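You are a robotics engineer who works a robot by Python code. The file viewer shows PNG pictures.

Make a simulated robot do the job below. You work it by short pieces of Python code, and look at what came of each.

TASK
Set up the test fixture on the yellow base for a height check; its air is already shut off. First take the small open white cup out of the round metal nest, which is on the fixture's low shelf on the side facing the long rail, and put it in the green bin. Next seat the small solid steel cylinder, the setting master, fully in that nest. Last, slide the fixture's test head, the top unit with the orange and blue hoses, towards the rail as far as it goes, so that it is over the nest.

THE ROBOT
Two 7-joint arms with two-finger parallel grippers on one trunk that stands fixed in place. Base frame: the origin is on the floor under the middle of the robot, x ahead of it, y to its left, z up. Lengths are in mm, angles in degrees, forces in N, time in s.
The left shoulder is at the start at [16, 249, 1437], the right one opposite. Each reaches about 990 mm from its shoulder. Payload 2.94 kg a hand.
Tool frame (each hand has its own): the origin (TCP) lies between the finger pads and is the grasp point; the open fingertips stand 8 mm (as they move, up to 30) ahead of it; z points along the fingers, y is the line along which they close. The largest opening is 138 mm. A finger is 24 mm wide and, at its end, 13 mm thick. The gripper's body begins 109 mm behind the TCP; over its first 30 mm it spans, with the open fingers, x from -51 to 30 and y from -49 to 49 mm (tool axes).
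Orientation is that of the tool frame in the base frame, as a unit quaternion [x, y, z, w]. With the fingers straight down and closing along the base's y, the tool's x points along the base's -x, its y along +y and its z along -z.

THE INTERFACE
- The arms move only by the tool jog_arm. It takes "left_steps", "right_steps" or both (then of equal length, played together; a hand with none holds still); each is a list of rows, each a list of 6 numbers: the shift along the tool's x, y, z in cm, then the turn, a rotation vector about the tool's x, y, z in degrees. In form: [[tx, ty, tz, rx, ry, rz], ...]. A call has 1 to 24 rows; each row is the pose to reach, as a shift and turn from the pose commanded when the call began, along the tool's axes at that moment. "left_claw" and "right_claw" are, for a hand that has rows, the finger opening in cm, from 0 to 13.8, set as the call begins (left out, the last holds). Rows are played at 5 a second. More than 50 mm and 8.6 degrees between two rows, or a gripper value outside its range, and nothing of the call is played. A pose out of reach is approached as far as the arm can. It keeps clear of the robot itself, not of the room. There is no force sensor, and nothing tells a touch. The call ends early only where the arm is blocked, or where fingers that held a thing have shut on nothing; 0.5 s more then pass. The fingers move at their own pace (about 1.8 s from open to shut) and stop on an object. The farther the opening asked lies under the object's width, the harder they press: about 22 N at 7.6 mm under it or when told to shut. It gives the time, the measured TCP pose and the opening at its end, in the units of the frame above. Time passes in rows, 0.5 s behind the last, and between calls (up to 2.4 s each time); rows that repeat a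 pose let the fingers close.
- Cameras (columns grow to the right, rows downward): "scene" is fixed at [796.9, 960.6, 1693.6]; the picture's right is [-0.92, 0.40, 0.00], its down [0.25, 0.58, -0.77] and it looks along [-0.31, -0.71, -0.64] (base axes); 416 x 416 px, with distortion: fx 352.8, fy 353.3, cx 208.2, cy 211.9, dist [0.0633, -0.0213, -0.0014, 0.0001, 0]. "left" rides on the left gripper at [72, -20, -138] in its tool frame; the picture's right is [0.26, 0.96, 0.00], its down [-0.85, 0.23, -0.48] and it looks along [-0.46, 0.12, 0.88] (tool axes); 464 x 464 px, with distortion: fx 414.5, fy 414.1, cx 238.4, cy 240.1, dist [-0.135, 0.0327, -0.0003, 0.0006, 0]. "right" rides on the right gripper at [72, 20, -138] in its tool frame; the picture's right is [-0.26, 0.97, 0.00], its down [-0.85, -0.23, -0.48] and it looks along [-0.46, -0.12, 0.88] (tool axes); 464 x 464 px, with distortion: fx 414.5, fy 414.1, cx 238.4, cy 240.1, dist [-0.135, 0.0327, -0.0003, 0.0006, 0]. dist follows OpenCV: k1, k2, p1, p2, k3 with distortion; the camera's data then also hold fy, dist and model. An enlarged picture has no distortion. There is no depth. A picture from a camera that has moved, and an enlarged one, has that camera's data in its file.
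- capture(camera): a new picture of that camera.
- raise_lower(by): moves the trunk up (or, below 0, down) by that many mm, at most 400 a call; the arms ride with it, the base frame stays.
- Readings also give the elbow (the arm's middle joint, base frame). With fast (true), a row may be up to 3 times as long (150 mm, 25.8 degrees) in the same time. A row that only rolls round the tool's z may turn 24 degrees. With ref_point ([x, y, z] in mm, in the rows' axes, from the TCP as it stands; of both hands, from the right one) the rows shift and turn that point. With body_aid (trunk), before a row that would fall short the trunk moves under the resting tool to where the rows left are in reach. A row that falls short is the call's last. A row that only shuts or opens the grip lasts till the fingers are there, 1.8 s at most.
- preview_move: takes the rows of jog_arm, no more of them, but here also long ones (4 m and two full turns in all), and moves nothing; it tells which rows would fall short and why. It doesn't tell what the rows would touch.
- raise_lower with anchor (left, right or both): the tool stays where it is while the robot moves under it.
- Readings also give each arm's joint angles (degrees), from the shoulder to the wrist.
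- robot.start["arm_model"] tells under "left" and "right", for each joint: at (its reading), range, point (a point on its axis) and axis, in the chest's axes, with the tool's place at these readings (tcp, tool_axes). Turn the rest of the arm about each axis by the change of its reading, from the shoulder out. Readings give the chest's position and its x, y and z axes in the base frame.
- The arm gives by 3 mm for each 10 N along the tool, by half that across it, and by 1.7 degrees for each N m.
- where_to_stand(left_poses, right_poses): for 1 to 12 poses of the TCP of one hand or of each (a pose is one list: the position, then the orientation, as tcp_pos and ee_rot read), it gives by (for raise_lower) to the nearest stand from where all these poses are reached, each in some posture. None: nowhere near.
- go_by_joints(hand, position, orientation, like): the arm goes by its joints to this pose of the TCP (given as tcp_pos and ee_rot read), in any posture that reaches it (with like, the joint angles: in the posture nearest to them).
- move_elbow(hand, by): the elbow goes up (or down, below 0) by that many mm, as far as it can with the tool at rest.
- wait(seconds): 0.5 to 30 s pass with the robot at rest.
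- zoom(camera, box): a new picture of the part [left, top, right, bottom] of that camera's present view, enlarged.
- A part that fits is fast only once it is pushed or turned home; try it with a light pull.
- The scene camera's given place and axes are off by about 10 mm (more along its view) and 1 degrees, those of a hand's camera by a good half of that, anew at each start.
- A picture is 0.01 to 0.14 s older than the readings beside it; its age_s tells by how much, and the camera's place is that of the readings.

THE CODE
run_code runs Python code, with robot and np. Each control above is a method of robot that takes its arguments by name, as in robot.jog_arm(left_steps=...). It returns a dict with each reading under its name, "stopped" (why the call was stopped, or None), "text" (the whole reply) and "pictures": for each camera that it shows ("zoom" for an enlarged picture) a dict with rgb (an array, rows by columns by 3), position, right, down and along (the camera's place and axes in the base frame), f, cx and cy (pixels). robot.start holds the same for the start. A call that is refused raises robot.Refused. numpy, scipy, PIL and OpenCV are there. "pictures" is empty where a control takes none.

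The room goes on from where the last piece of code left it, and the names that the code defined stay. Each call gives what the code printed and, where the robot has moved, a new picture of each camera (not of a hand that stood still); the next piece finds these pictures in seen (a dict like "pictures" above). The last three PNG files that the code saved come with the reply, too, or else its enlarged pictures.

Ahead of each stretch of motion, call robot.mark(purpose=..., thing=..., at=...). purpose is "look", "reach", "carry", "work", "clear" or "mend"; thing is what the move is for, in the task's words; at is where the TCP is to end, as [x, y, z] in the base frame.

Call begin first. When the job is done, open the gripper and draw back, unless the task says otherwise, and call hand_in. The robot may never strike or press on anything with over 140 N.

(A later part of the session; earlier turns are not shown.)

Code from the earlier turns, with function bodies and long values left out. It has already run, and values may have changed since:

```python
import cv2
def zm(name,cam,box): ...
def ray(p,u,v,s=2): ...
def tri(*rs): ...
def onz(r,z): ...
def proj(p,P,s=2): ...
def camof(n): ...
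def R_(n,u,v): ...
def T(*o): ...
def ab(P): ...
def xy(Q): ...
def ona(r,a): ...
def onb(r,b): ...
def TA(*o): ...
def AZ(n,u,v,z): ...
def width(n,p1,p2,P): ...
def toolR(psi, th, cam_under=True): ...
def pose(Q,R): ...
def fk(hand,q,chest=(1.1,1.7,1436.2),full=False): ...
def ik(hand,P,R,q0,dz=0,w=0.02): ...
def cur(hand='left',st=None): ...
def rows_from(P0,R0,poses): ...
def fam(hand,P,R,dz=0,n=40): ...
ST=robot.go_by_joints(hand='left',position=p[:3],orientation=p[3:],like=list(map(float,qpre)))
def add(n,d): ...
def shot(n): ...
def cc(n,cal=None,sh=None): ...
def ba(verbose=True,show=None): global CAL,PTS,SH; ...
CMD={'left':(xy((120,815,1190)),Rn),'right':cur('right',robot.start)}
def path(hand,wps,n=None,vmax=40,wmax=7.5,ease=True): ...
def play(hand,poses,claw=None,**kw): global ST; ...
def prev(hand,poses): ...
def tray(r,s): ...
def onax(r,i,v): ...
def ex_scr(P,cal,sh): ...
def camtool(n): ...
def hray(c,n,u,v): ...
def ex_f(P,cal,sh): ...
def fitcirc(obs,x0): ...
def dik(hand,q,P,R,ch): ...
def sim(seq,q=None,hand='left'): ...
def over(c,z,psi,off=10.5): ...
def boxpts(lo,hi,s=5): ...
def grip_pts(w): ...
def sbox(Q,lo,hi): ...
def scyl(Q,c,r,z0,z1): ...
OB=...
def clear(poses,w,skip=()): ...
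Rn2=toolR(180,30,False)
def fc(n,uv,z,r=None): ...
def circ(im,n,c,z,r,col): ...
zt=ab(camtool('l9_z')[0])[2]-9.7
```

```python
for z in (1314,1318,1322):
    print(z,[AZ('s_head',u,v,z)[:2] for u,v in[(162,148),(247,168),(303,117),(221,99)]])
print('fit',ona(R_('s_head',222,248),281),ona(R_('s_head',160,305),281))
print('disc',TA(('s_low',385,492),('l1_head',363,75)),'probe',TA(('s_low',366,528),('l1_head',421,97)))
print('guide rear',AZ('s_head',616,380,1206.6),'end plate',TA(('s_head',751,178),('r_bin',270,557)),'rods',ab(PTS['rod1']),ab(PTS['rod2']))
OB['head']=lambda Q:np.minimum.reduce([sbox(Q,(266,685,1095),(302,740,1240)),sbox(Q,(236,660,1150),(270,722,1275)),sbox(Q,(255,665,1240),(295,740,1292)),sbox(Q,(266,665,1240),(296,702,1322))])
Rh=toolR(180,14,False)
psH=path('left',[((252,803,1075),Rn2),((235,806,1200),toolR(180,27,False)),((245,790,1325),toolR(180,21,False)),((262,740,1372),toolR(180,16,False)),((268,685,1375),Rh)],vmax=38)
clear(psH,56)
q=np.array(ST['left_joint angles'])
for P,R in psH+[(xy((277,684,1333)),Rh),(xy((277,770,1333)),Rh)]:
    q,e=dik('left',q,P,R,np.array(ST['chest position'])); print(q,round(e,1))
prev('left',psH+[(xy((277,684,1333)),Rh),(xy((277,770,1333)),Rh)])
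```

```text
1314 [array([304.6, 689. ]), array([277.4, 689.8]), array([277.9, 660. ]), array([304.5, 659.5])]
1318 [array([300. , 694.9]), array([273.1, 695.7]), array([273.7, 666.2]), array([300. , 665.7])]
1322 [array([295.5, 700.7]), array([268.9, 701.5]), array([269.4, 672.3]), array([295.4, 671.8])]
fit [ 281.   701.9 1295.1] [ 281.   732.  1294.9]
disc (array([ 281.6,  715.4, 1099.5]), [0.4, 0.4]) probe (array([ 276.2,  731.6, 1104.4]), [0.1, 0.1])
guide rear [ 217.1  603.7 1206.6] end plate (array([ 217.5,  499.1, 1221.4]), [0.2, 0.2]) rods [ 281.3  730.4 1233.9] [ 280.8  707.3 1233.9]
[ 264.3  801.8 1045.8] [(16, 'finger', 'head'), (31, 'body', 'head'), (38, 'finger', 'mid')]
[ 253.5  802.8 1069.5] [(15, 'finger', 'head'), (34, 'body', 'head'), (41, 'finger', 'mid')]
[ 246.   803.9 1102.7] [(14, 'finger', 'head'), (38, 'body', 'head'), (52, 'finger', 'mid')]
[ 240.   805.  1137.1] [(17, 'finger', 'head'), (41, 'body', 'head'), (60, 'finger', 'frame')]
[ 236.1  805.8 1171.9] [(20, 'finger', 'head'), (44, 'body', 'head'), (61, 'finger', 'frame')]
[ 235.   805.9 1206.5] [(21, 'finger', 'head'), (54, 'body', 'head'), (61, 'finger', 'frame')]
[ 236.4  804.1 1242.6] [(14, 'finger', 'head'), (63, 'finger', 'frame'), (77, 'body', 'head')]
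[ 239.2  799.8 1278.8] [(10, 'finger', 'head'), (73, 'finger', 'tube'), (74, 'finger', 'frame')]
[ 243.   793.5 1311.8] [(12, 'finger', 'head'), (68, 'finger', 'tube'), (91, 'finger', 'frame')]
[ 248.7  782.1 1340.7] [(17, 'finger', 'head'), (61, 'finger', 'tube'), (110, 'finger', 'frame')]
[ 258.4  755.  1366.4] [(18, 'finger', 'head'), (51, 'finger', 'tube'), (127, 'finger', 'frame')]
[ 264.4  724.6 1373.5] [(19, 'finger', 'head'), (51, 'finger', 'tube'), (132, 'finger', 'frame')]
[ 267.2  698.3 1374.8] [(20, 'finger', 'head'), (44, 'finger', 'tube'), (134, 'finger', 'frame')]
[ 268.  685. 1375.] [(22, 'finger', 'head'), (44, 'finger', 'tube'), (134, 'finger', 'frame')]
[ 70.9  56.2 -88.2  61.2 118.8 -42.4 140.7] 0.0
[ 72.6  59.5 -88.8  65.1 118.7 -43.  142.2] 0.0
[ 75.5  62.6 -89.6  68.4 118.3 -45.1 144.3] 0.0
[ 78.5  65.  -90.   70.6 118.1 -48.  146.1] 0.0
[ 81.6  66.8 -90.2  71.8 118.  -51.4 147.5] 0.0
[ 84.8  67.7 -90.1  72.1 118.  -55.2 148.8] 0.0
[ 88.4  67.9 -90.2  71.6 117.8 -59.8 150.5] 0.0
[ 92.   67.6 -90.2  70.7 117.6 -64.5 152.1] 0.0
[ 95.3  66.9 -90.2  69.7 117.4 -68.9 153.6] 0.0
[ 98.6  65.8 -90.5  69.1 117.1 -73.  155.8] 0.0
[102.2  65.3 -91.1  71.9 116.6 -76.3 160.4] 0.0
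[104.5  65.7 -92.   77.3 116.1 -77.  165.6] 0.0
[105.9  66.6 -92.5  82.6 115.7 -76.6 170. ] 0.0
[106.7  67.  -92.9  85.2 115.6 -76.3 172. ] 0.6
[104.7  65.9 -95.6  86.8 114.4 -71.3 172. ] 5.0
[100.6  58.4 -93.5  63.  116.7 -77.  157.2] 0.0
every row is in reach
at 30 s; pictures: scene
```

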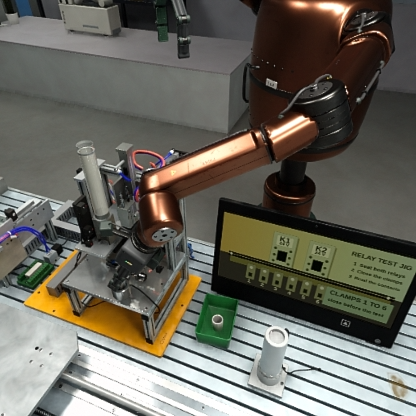

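```python
Rh=toolR(180,8,False)
psH=path('left',[((252,803,1075),Rn2),((232,816,1200),toolR(180,25,False)),((243,800,1328),toolR(180,17,False)),((262,745,1378),toolR(180,11,False)),((274,686.5,1378),Rh)],vmax=38)
clear(psH,54)
q=np.array(ST['left_joint angles'])
for P,R in psH+[(xy((280,686,1335)),Rh),(xy((280,775,1335)),Rh)]:
    q,e=dik('left',q,P,R,np.array(ST['chest position'])); print(q,round(e,1))
pv=robot.preview_move(left_steps=rows_from(*CMD['left'],psH+[(xy((280,686,1335)),Rh),(xy((280,780,1335)),Rh)]))['text'];print(pv)
if 'every row' in pv:
    robot.mark(purpose='clear',thing='setting master (small solid steel cylinder)',at=list(map(float,xy((252,803,1075)))))
    play('left',[CMD['left']],claw=5.4)
    robot.mark(purpose='reach',thing='test head',at=list(map(float,xy((280,686.5,1335)))))
    play('left',psH)
    zm('l11_h','left',[110,90,390,370])
    zm('s11_m','scene',[90,250,160,320])
    zm('s11_h','scene',[65,90,205,230])
```

```text
[ 264.6  801.6 1045.4] [(16, 'finger', 'head'), (31, 'body', 'head'), (38, 'finger', 'mid')]
[ 254.2  802.6 1068. ] [(16, 'finger', 'head'), (34, 'body', 'head'), (40, 'finger', 'mid')]
[ 245.9  805.2 1099.4] [(16, 'finger', 'head'), (39, 'body', 'head'), (51, 'finger', 'mid')]
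[ 239.   809.6 1131.9] [(23, 'finger', 'head'), (45, 'body', 'head'), (66, 'finger', 'frame')]
[ 234.   813.9 1164.8] [(29, 'finger', 'head'), (50, 'body', 'head'), (70, 'finger', 'frame')]
[ 232.   816.  1197.7] [(31, 'finger', 'head'), (55, 'body', 'head'), (72, 'finger', 'frame')]
[ 232.8  815.  1231.6] [(27, 'finger', 'head'), (72, 'body', 'head'), (72, 'finger', 'frame')]
[ 235.3  811.7 1266.6] [(23, 'finger', 'head'), (81, 'finger', 'frame'), (83, 'finger', 'tube')]
[ 238.9  806.6 1299.8] [(18, 'finger', 'head'), (78, 'finger', 'tube'), (93, 'finger', 'frame')]
[ 243.1  799.8 1328.5] [(21, 'finger', 'head'), (72, 'finger', 'tube'), (109, 'finger', 'frame')]
[ 250.4  782.  1356.7] [(33, 'finger', 'head'), (62, 'finger', 'tube'), (125, 'finger', 'frame')]
[ 259.6  753.5 1376.6] [(26, 'finger', 'head'), (53, 'finger', 'tube'), (137, 'finger', 'frame')]
[ 267.   724.1 1378. ] [(24, 'finger', 'head'), (51, 'finger', 'tube'), (137, 'finger', 'frame')]
[ 271.9  699.  1378. ] [(24, 'finger', 'head'), (43, 'finger', 'tube'), (138, 'finger', 'frame')]
[ 274.   686.5 1378. ] [(24, 'finger', 'head'), (41, 'finger', 'tube'), (138, 'finger', 'frame')]
[ 70.9  56.1 -88.2  61.1 118.8 -42.3 140.7] 0.0
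[ 72.5  59.4 -88.8  64.9 118.7 -42.9 142.1] 0.0
[ 75.3  62.1 -89.6  67.5 118.3 -45.4 144. ] 0.0
[ 78.2  63.9 -89.9  68.5 118.2 -49.  145.2] 0.0
[ 81.2  65.1 -90.   68.5 118.2 -53.  146.1] 0.0
[ 84.2  65.8 -90.1  68.1 118.1 -57.  147.1] 0.0
[ 87.7  65.6 -90.4  67.3 117.7 -61.7 148.6] 0.0
[ 91.3  65.  -90.6  66.  117.3 -66.7 150. ] 0.0
[ 94.7  64.  -90.7  64.3 117.  -71.5 151.3] 0.0
[ 97.6  62.6 -90.9  62.5 116.8 -75.9 152.4] 0.0
[101.   61.4 -91.5  62.9 116.4 -80.  155.3] 0.0
[104.2  60.9 -92.3  66.3 116.2 -82.7 159.9] 0.0
[105.9  61.2 -93.1  71.7 116.  -83.  164.9] 0.0
[107.2  61.5 -93.6  76.3 116.  -82.9 169.1] 0.0
[107.8  61.6 -93.8  78.5 116.  -82.9 171.1] 0.0
[105.   61.1 -95.3  80.8 114.5 -78.3 172. ] 0.9
[100.8  51.9 -93.3  53.2 115.  -84.4 154.8] 0.0
every row is in reach
stopped None | tcp [ 271.5  801.3 1035.2] cmd [ 270.2  801.3 1035. ] rot err [-0.1, 0.08, -0.19] open 54.4 q [70.3, 54.4, -87.7, 58.8, 119.0, -42.6, 139.7] elbow [ -90.6  570.6 1406.7] chest [2.2, 1.7, 1436.4]
stopped None | tcp [ 274.4  687.4 1378.5] cmd [ 274.   686.5 1378. ] rot err [-0.15, -0.01, -0.17] open 54.4 q [107.2, 61.6, -92.9, 78.2, 115.5, -83.4, 170.8] elbow [ -88.5  540.4 1615.4] chest [1.5, 1.3, 1435.9]
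at 34 s; pictures: scene, left, l11_h.png, s11_m.png, s11_h.png
```

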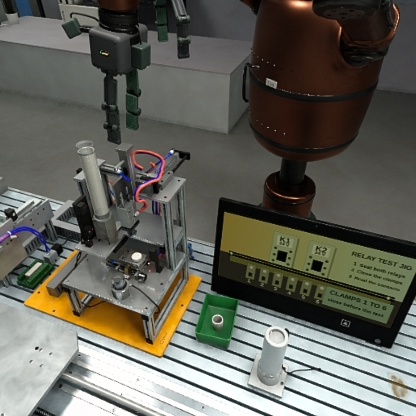

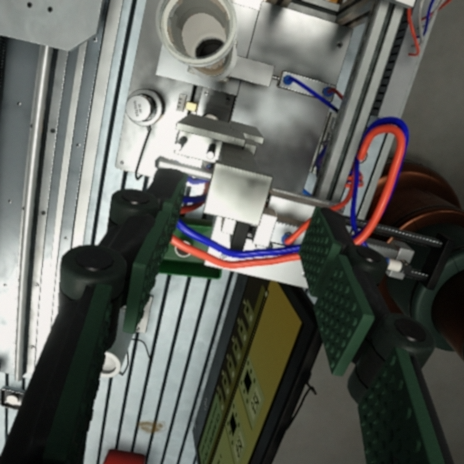

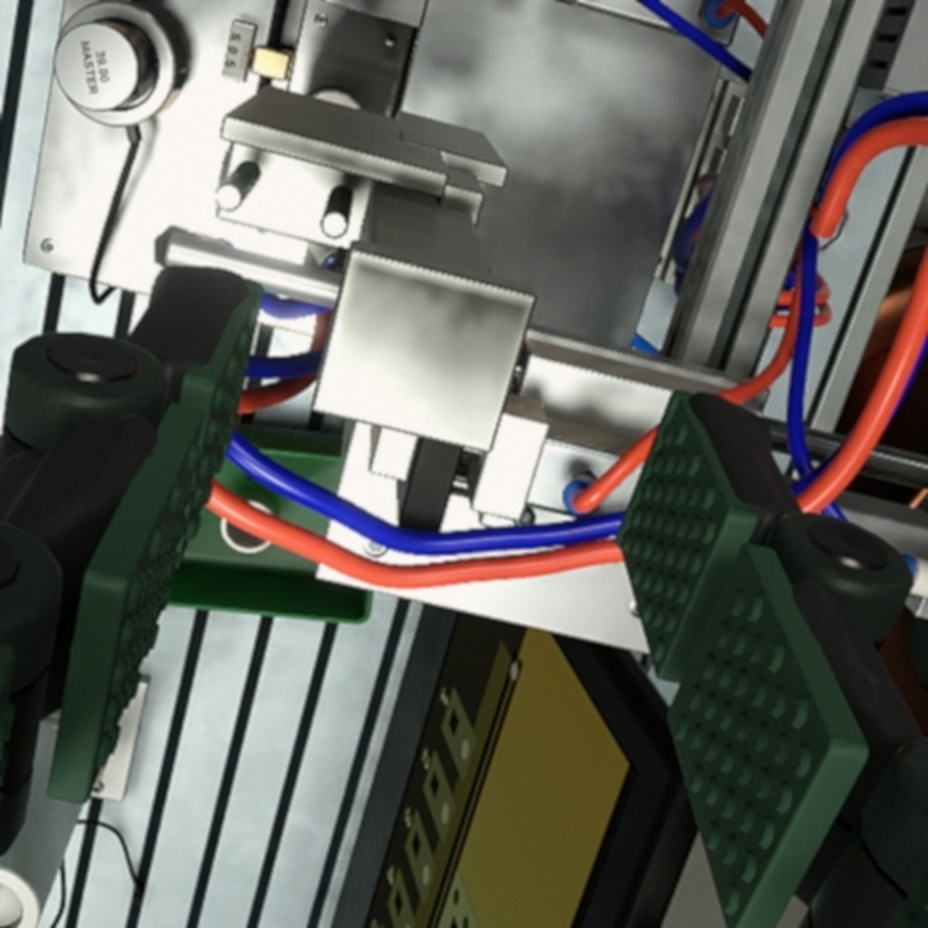

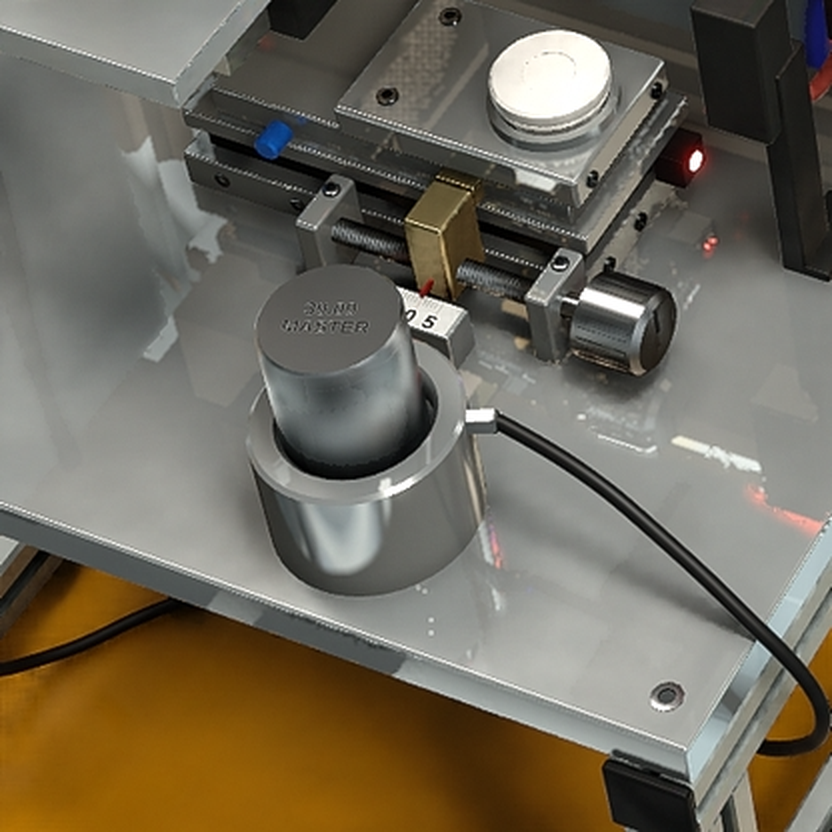

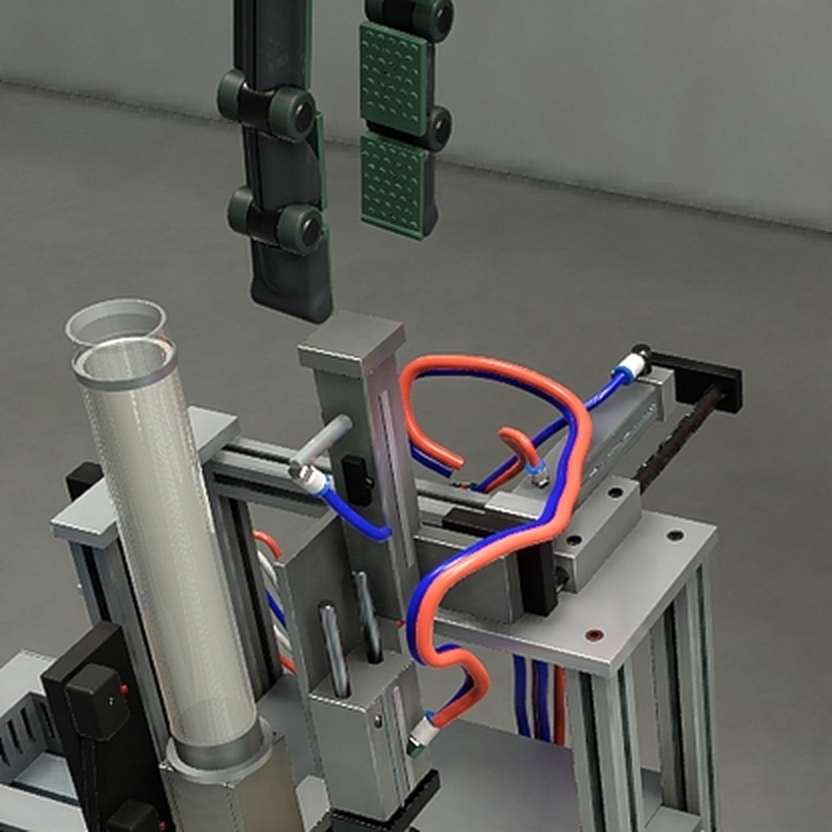

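```python
cs=[TA(('s_head',*a),('l11_h',*b)) for a,b in [((162,148),(351,251)),((247,168),(313,410)),((303,117),(491,451)),((221,99),(535,295))]]
for c in cs: print(c)
capc=np.mean([c[0] for c in cs],0); print(capc, ab(camtool('l11_h')[0]))
print('master top',TA(('s11_m',330,319),('l11_h',95,65)),onb(R_('s11_m',330,319),800.2))
```

```text
(array([ 293.2,  703.6, 1324. ]), [0.0, 0.0])
(array([ 267.6,  703.4, 1323.3]), [0.1, 0.1])
(array([ 267.9,  674.8, 1323.5]), [0.2, 0.2])
(array([ 293.4,  675. , 1323.9]), [0.3, 0.3])
[ 280.5  689.2 1323.6] [ 274.6  686.4 1380.2]
master top (array([ 281.6,  800. , 1026.6]), [0.1, 0.1]) [ 281.2  800.2 1027. ]
at 34 s; pictures: none, as the robot has not moved
```

```python
play('left',path('left',[((278,689,1336.5),Rh)],n=5))
play('left',[CMD['left']],claw=1.8)
zm('l12_h','left',[110,90,390,370])
zm('s12_h','scene',[65,110,205,250])
```

```text
stopped None | tcp [ 278.4  688.9 1336.3] cmd [ 278.   689.  1336.5] rot err [-0.25, -0.05, -0.18] open 54.4 q [104.7, 61.3, -94.7, 80.1, 114.5, -78.9, 171.4] elbow [ -85.5  544.4 1600.5] chest [1.1, 1.1, 1435.8]
stopped None | tcp [ 278.2  692.1 1336.3] cmd [ 278.   689.  1336.5] rot err [-0.06, 0.03, 0.09] open 28.8 q [104.7, 61.3, -94.8, 80.1, 114.4, -78.9, 171.4] elbow [ -85.5  544.4 1600.5] chest [1.6, 1.6, 1435.8]
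at 37 s; pictures: scene, left, l12_h.png, s12_h.png
```

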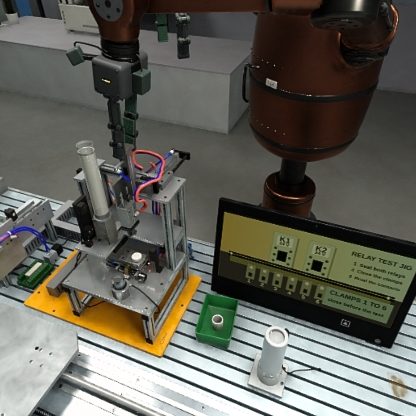

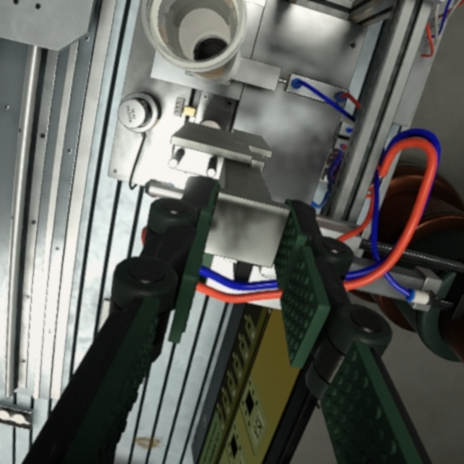

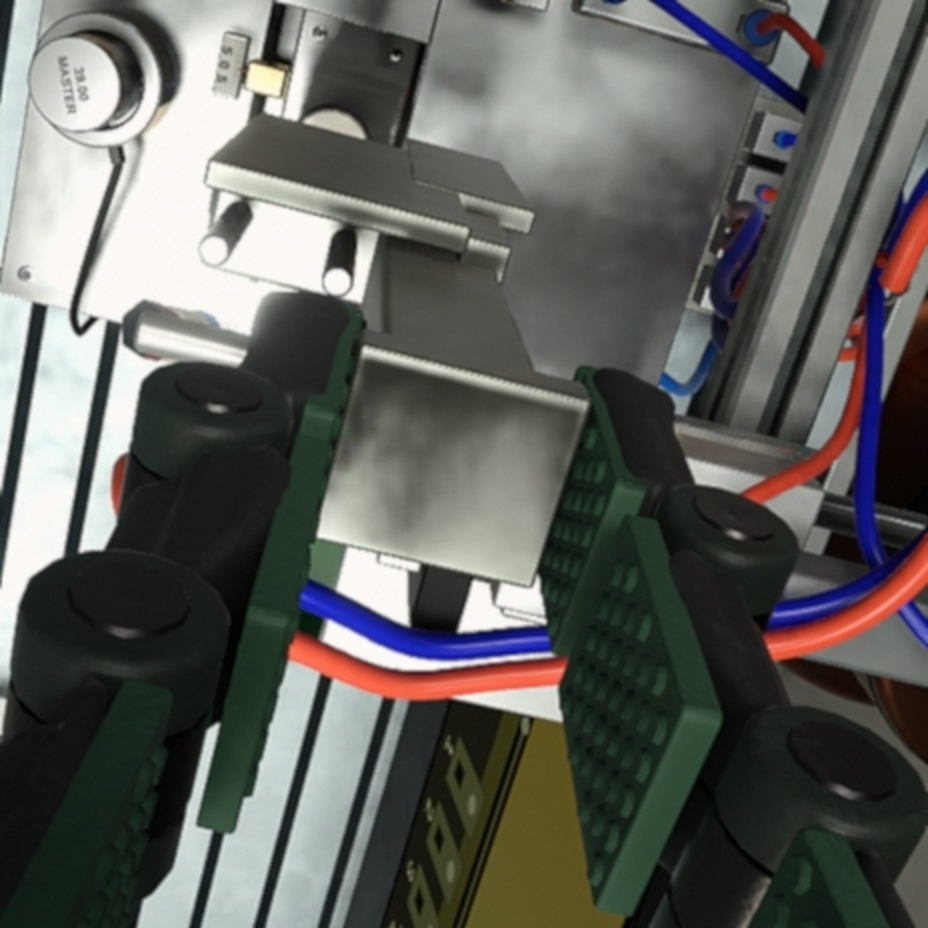

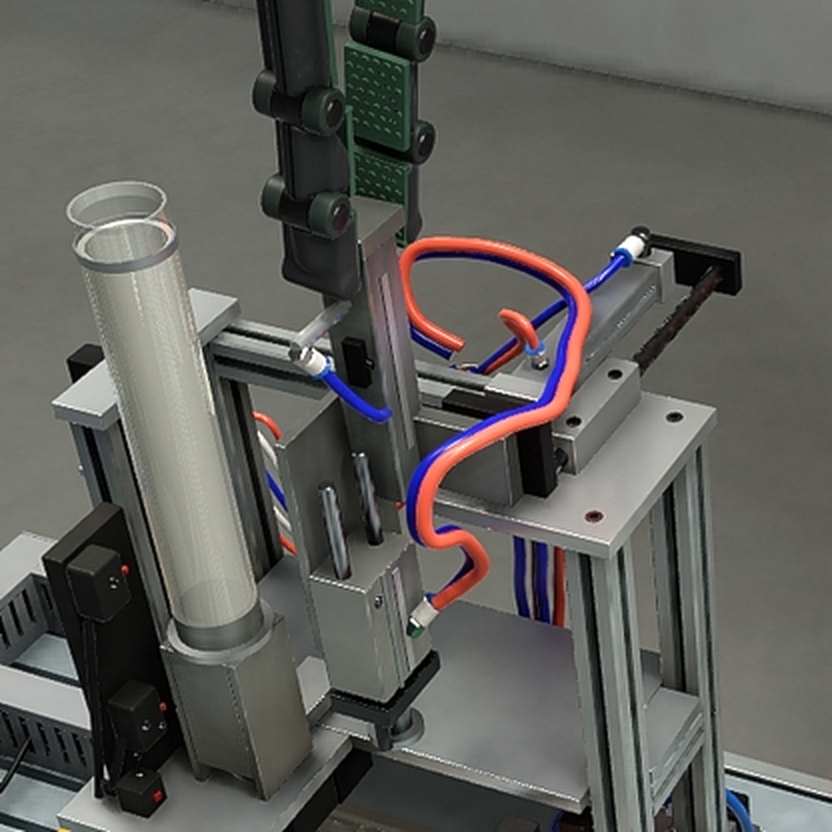

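```python
print(ab(camtool('l12_h')[0]))
robot.mark(purpose='work',thing='test head',at=list(map(float,xy((278,776,1336.5)))))
play('left',path('left',[((278,766,1336.5),Rh)],n=11))
zm('l13_h','left',[110,60,390,340])
zm('s13_h','scene',[65,120,205,260])
print(ab(camtool('l13_h')[0]))
```

```text
[ 277.1  688.5 1337.3]
stopped None | tcp [ 277.5  759.7 1335.3] cmd [ 278.   766.  1336.5] rot err [-0.78, 0.35, -0.32] open 28.8 q [100.6, 53.7, -92.0, 57.2, 114.7, -84.9, 157.0] elbow [ -39.4  542.3 1575.2] chest [0.1, -0.1, 1436.7]
[ 276.5  761.5 1336.8]
at 40 s; pictures: scene, left, l13_h.png, s13_h.png
```

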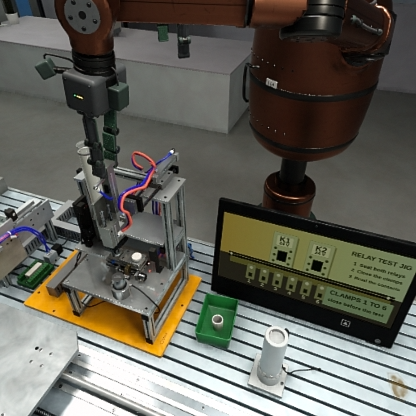

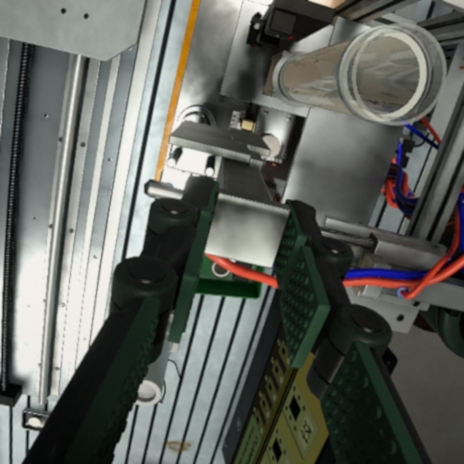

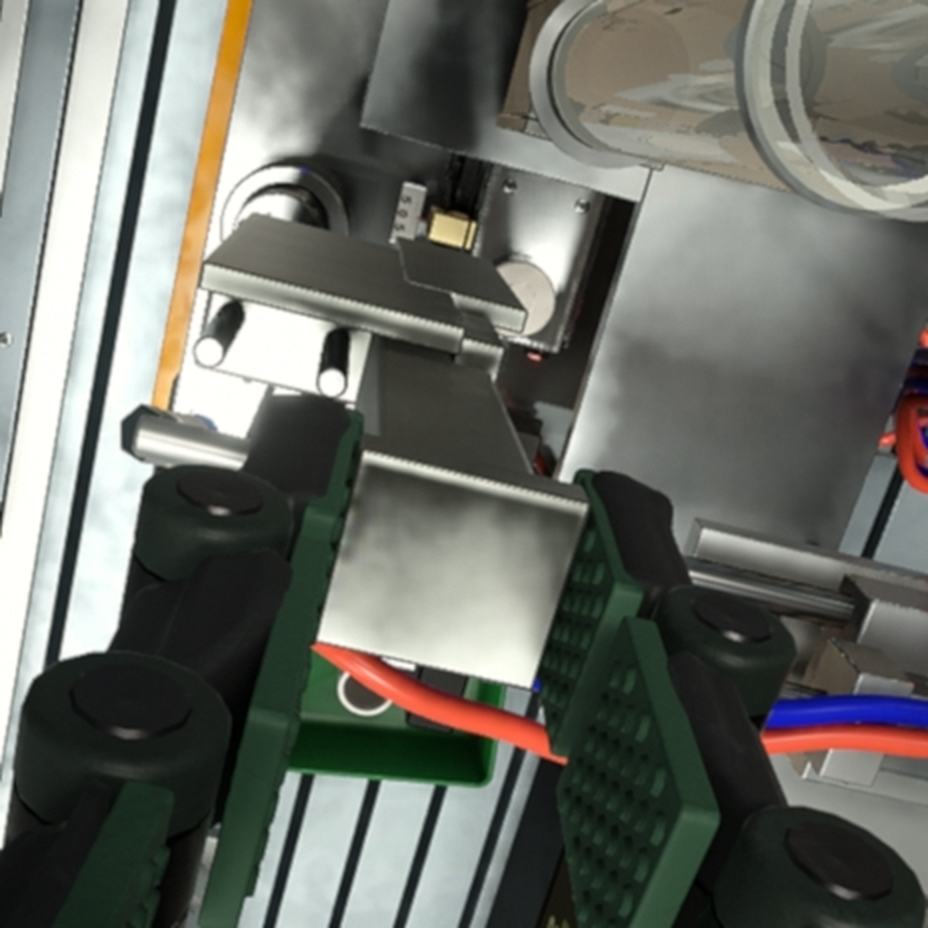

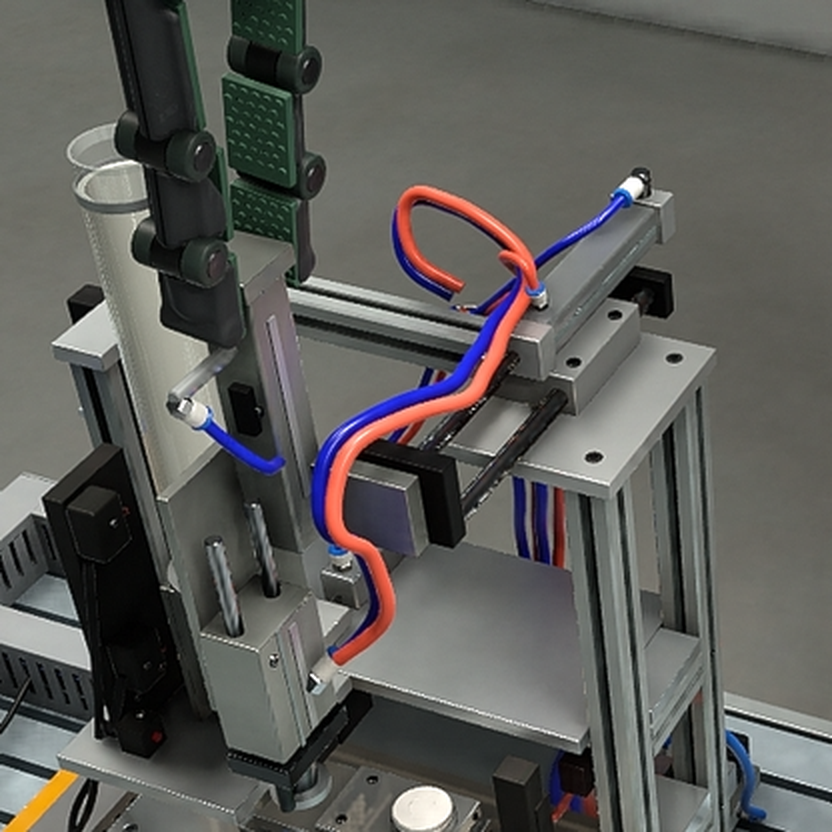

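```python
hs=ab(PTS['head screw']); print(hs,ona(R_('s11_h',378,721),hs[0]),ona(R_('s12_h',378,602),hs[0]),ona(R_('s13_h',274,660),hs[0]))
zm('s13_z','scene',[80,195,150,265])
play('left',path('left',[((278,772,1336.5),Rh)],n=2))
zm('s14_z','scene',[80,195,150,265])
def track(n0,n1,Q0):
    u,v=np.round(proj(cc(n0),xy(Q0))[0]).astype(int)
    A=cv2.imread(n0+'.png',0);B=cv2.imread(n1+'.png',0)
    r=cv2.matchTemplate(B,A[v-40:v+41,u-40:u+41],cv2.TM_CCOEFF_NORMED); _,m,_,l=cv2.minMaxLoc(r)
    return Q0+ona(R_(n1,l[0]+40,l[1]+40),Q0[0])-ona(R_(n0,u,v),Q0[0]),m
h13=ona(R_('s13_h',274,660),hs[0]); h14,m=track('s13_z','s14_z',h13); print(h14,m)
```

```text
[ 268.8  728.4 1180.9] [ 268.8  728.9 1180.7] [ 268.8  728.8 1180.7] [ 268.8  799.7 1180.3]
stopped None | tcp [ 278.5  768.3 1336.1] cmd [ 278.   772.  1336.5] rot err [-0.74, 0.24, -0.21] open 28.8 q [100.3, 52.7, -91.7, 54.6, 114.4, -85.5, 155.5] elbow [ -29.3  545.6 1567.5] chest [0.2, -0.0, 1436.7]
[ 268.8  805.5 1180.2] 0.9013323187828064
at 40 s; pictures: scene, left, s13_z.png, s14_z.png
```

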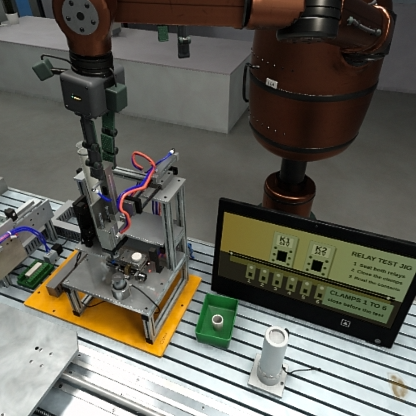

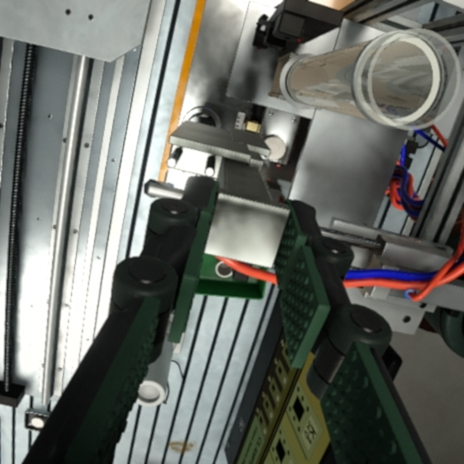

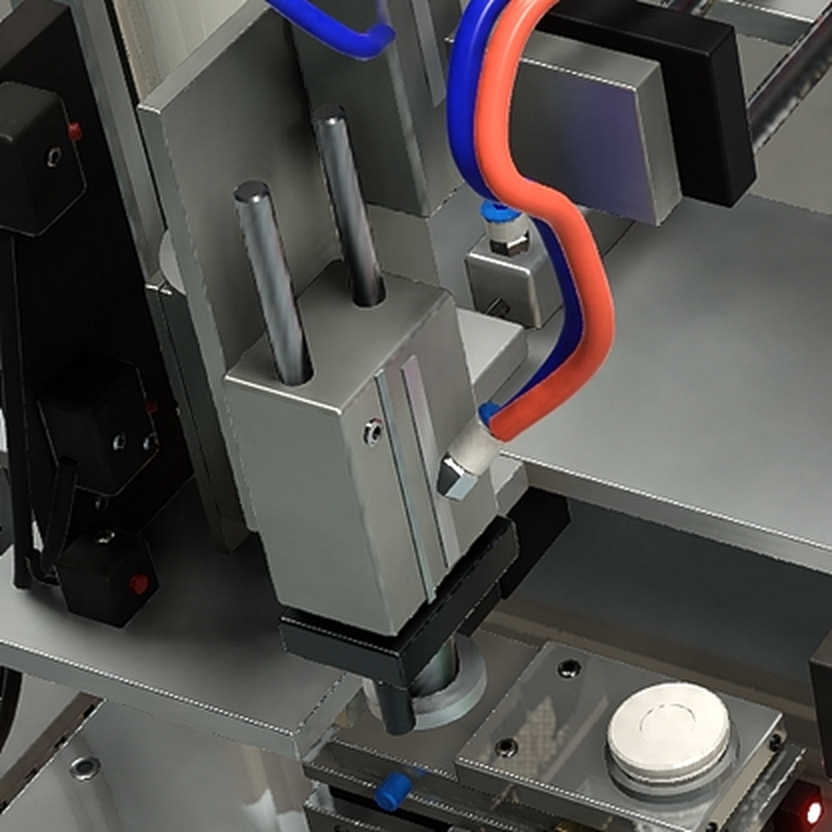

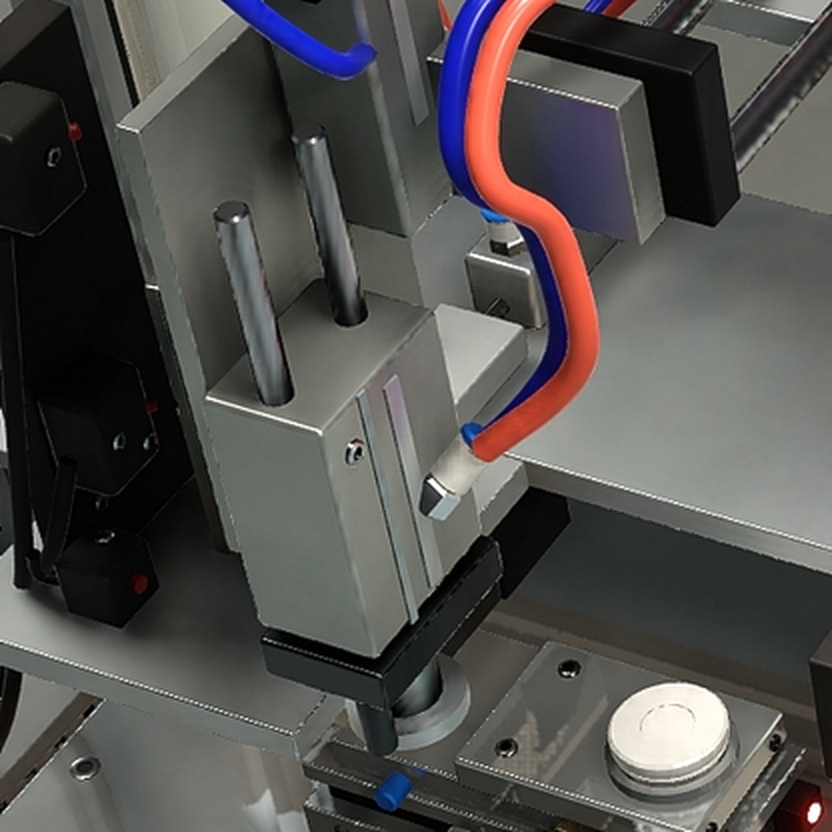

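```python
play('left',path('left',[((278,784.5,1336.5),Rh)],n=4))
zm('s15_z','scene',[80,195,150,265])
h15,m=track('s14_z','s15_z',h14); print(h15,m)
zm('s15_h','scene',[135,135,205,205])
```

```text
stopped None | tcp [ 278.   773.4 1335.7] cmd [ 278.   784.5 1336.5] rot err [-0.79, 0.34, -0.22] open 28.8 q [99.7, 50.9, -91.2, 50.4, 114.3, -86.5, 153.3] elbow [ -23.1  542.1 1565.3] chest [-1.1, -1.1, 1437.1]
[ 268.8  811.8 1180.2] 0.9210353493690491
at 42 s; pictures: scene, left, s15_z.png, s15_h.png
```

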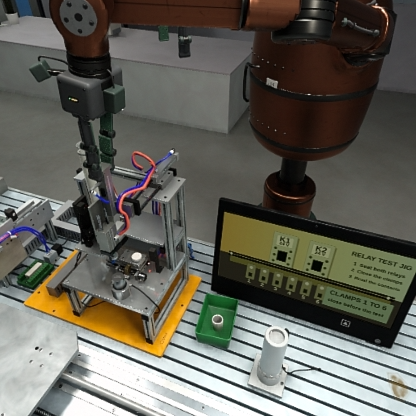

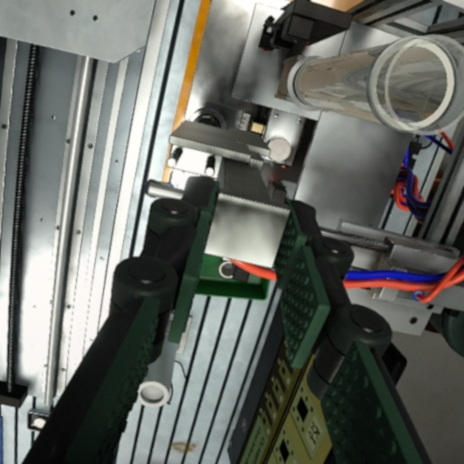

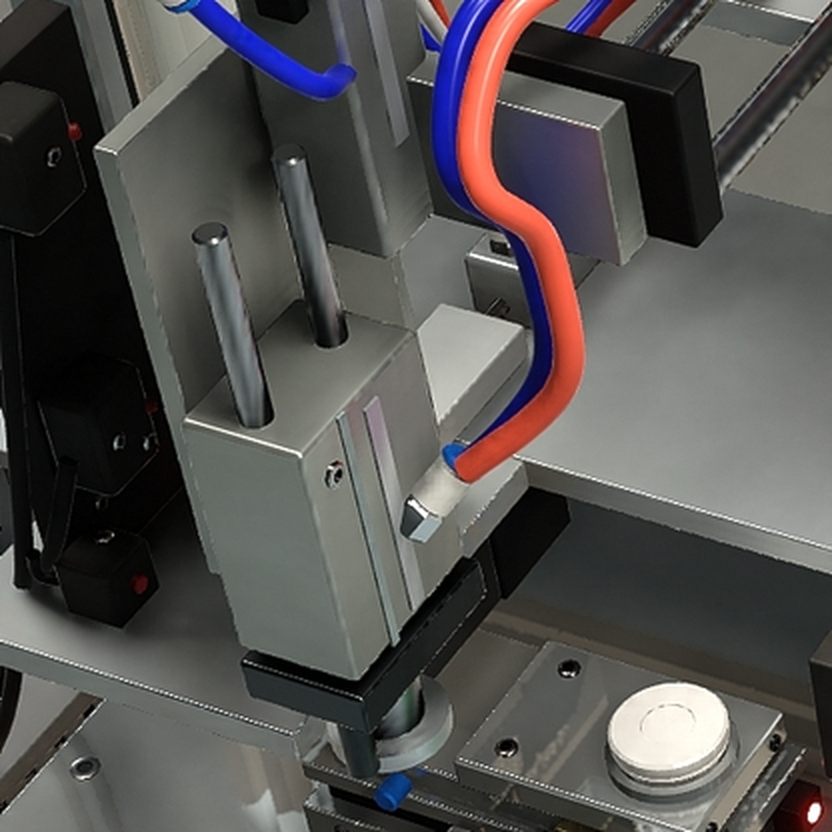

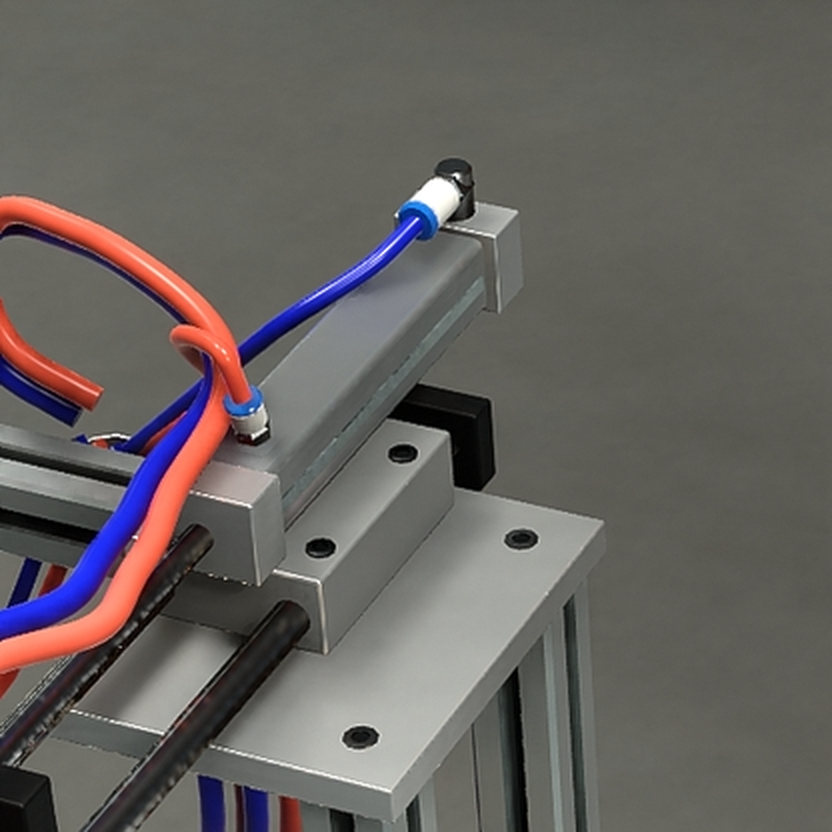

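```python
print(ona(R_('s15_h',479,418),217.5),ona(R_('s15_h',491,398),217.5),AZ('s15_h',605,521,1206.6))
play('left',[(xy((278,787,1336.5)),Rh)])
zm('s16_z','scene',[80,195,150,265])
h16,m=track('s15_z','s16_z',h15); print(h16,m)
```

```text
[ 217.5  587.5 1219.3] [ 217.5  581.6 1220.7] [ 185.9  595.4 1206.6]
stopped None | tcp [ 278.   773.4 1335.7] cmd [ 278.   787.  1336.5] rot err [-0.89, 0.3, -0.33] open 28.8 q [99.5, 50.5, -91.0, 49.4, 114.3, -86.8, 152.7] elbow [ -19.3  542.7 1563.9] chest [-1.7, -2.2, 1436.3]
[ 268.8  811.8 1180.2] 0.9990204572677612
at 42 s; pictures: scene, s16_z.png
```

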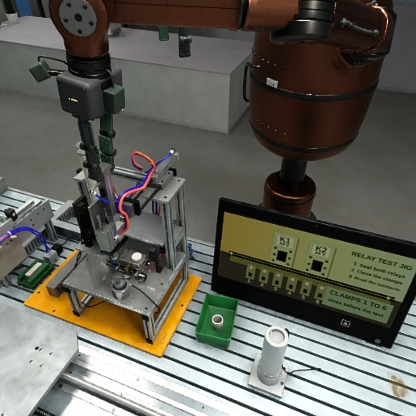

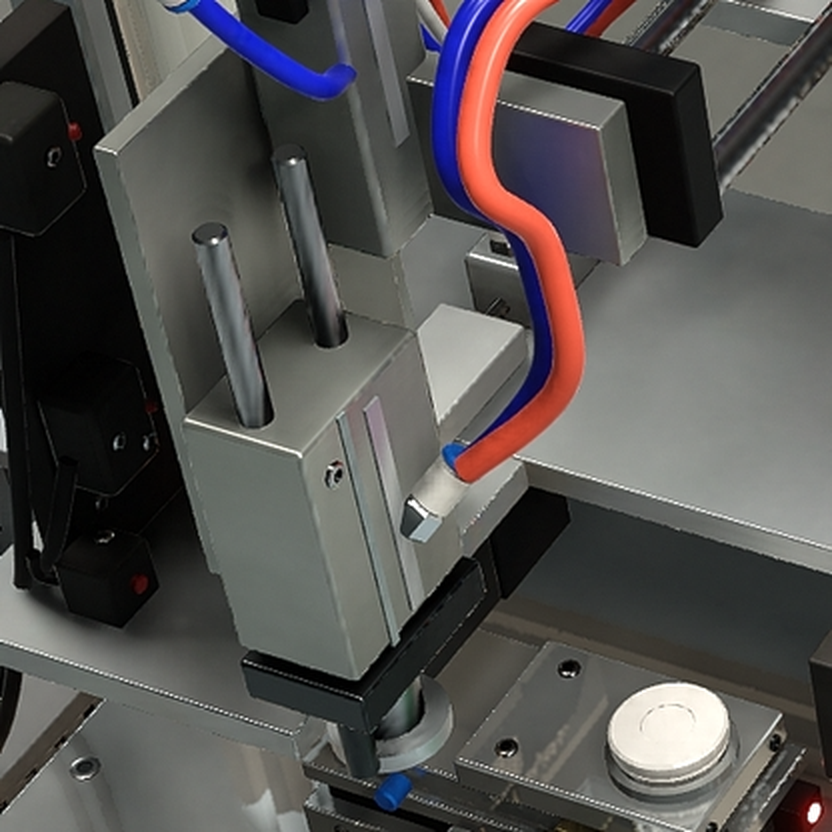

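```python
robot.mark(purpose='clear',thing='test head',at=list(map(float,xy((170,770,1415)))))
play('left',[(xy((278,779,1336.5)),Rh),(xy((278,773.5,1336.5)),Rh),(xy((278,773.5,1336.5)),Rh)],claw=6.5)
if ST['left_gripper_width']>45:
    ps=path('left',[((274,773.5,1385),Rh),((170,770,1415),toolR(176,10,False))],vmax=32)
    prev('left',ps)
    play('left',ps)
zm('s17_z','scene',[80,195,150,265])
print(track('s16_z','s17_z',h16))
zm('s17_m','scene',[90,250,160,320])
zm('s17_all','scene',[40,130,320,410])
```

```text
stopped None | tcp [ 276.9  773.7 1336. ] cmd [ 278.   773.5 1336.5] rot err [0.15, 0.12, 0.21] open 65.2 q [101.0, 52.5, -93.5, 54.2, 114.9, -84.4, 155.4] elbow [ -32.2  539.6 1574.6] chest [3.1, -0.1, 1437.0]
every row is in reach
stopped None | tcp [ 169.9  771.  1416.3] cmd [ 170.  770. 1415.] rot err [-0.13, 0.1, -0.13] open 65.2 q [106.8, 70.1, -92.3, 69.5, 117.0, -89.5, 151.5] elbow [-142.8  545.5 1611.4] chest [1.8, -0.5, 1435.5]
(array([ 268.8,  811.8, 1180.2]), 0.8726763725280762)
at 46 s; pictures: scene, right, left, s17_z.png, s17_m.png, s17_all.png
```

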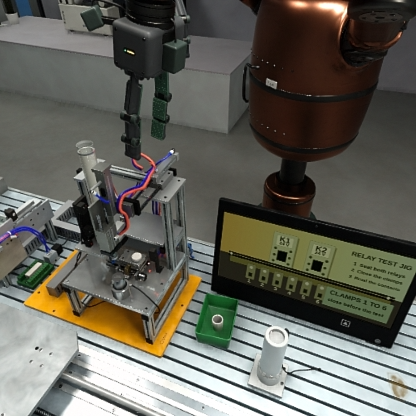

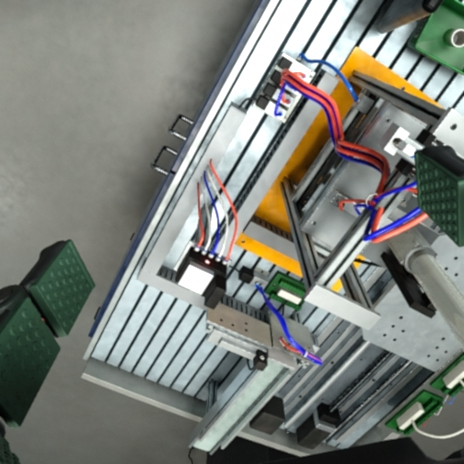

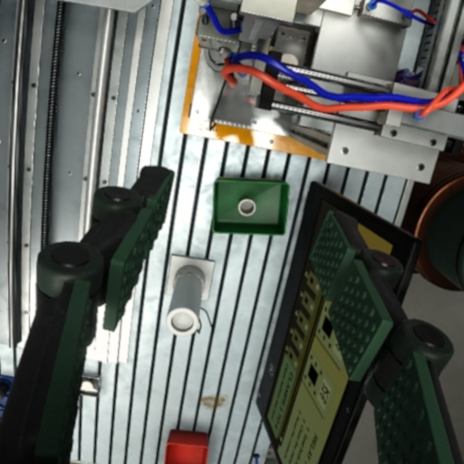

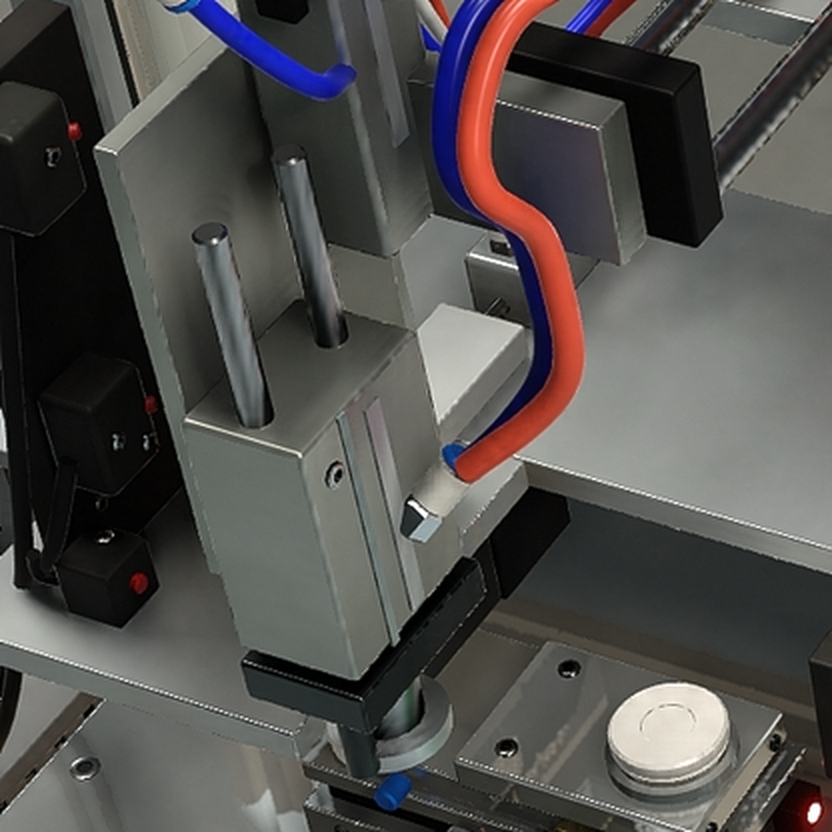

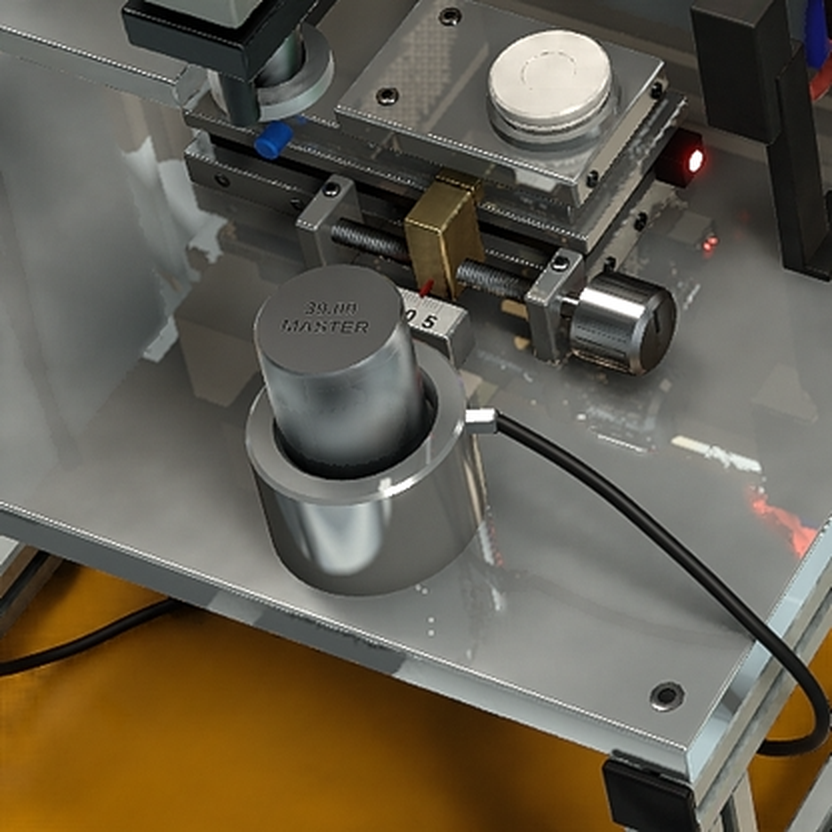

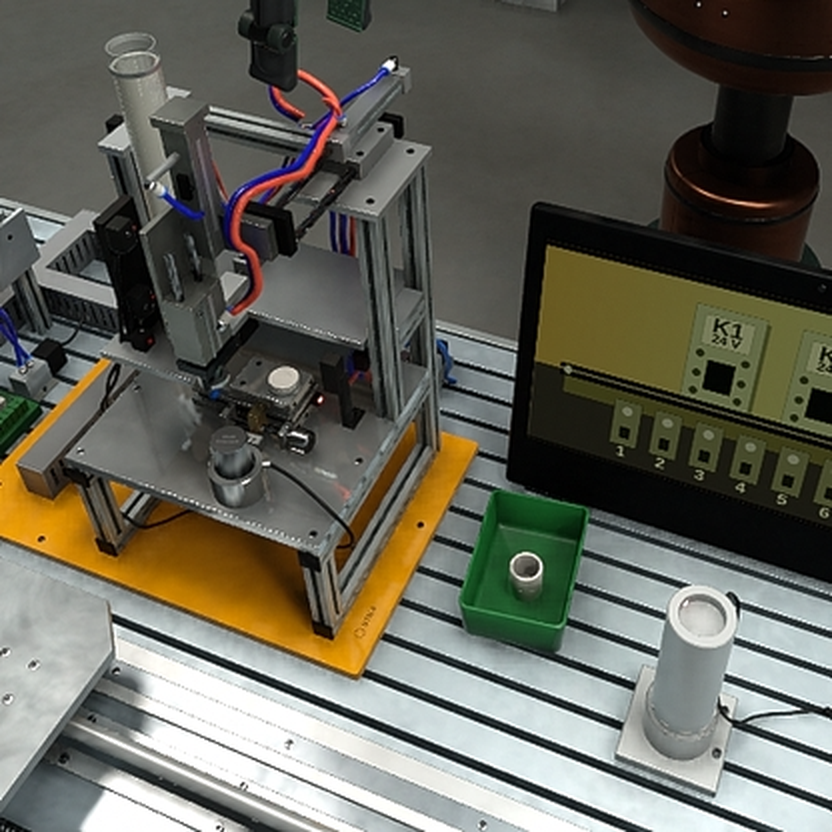

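Request:
hand_in()

```text
Handed in.
```

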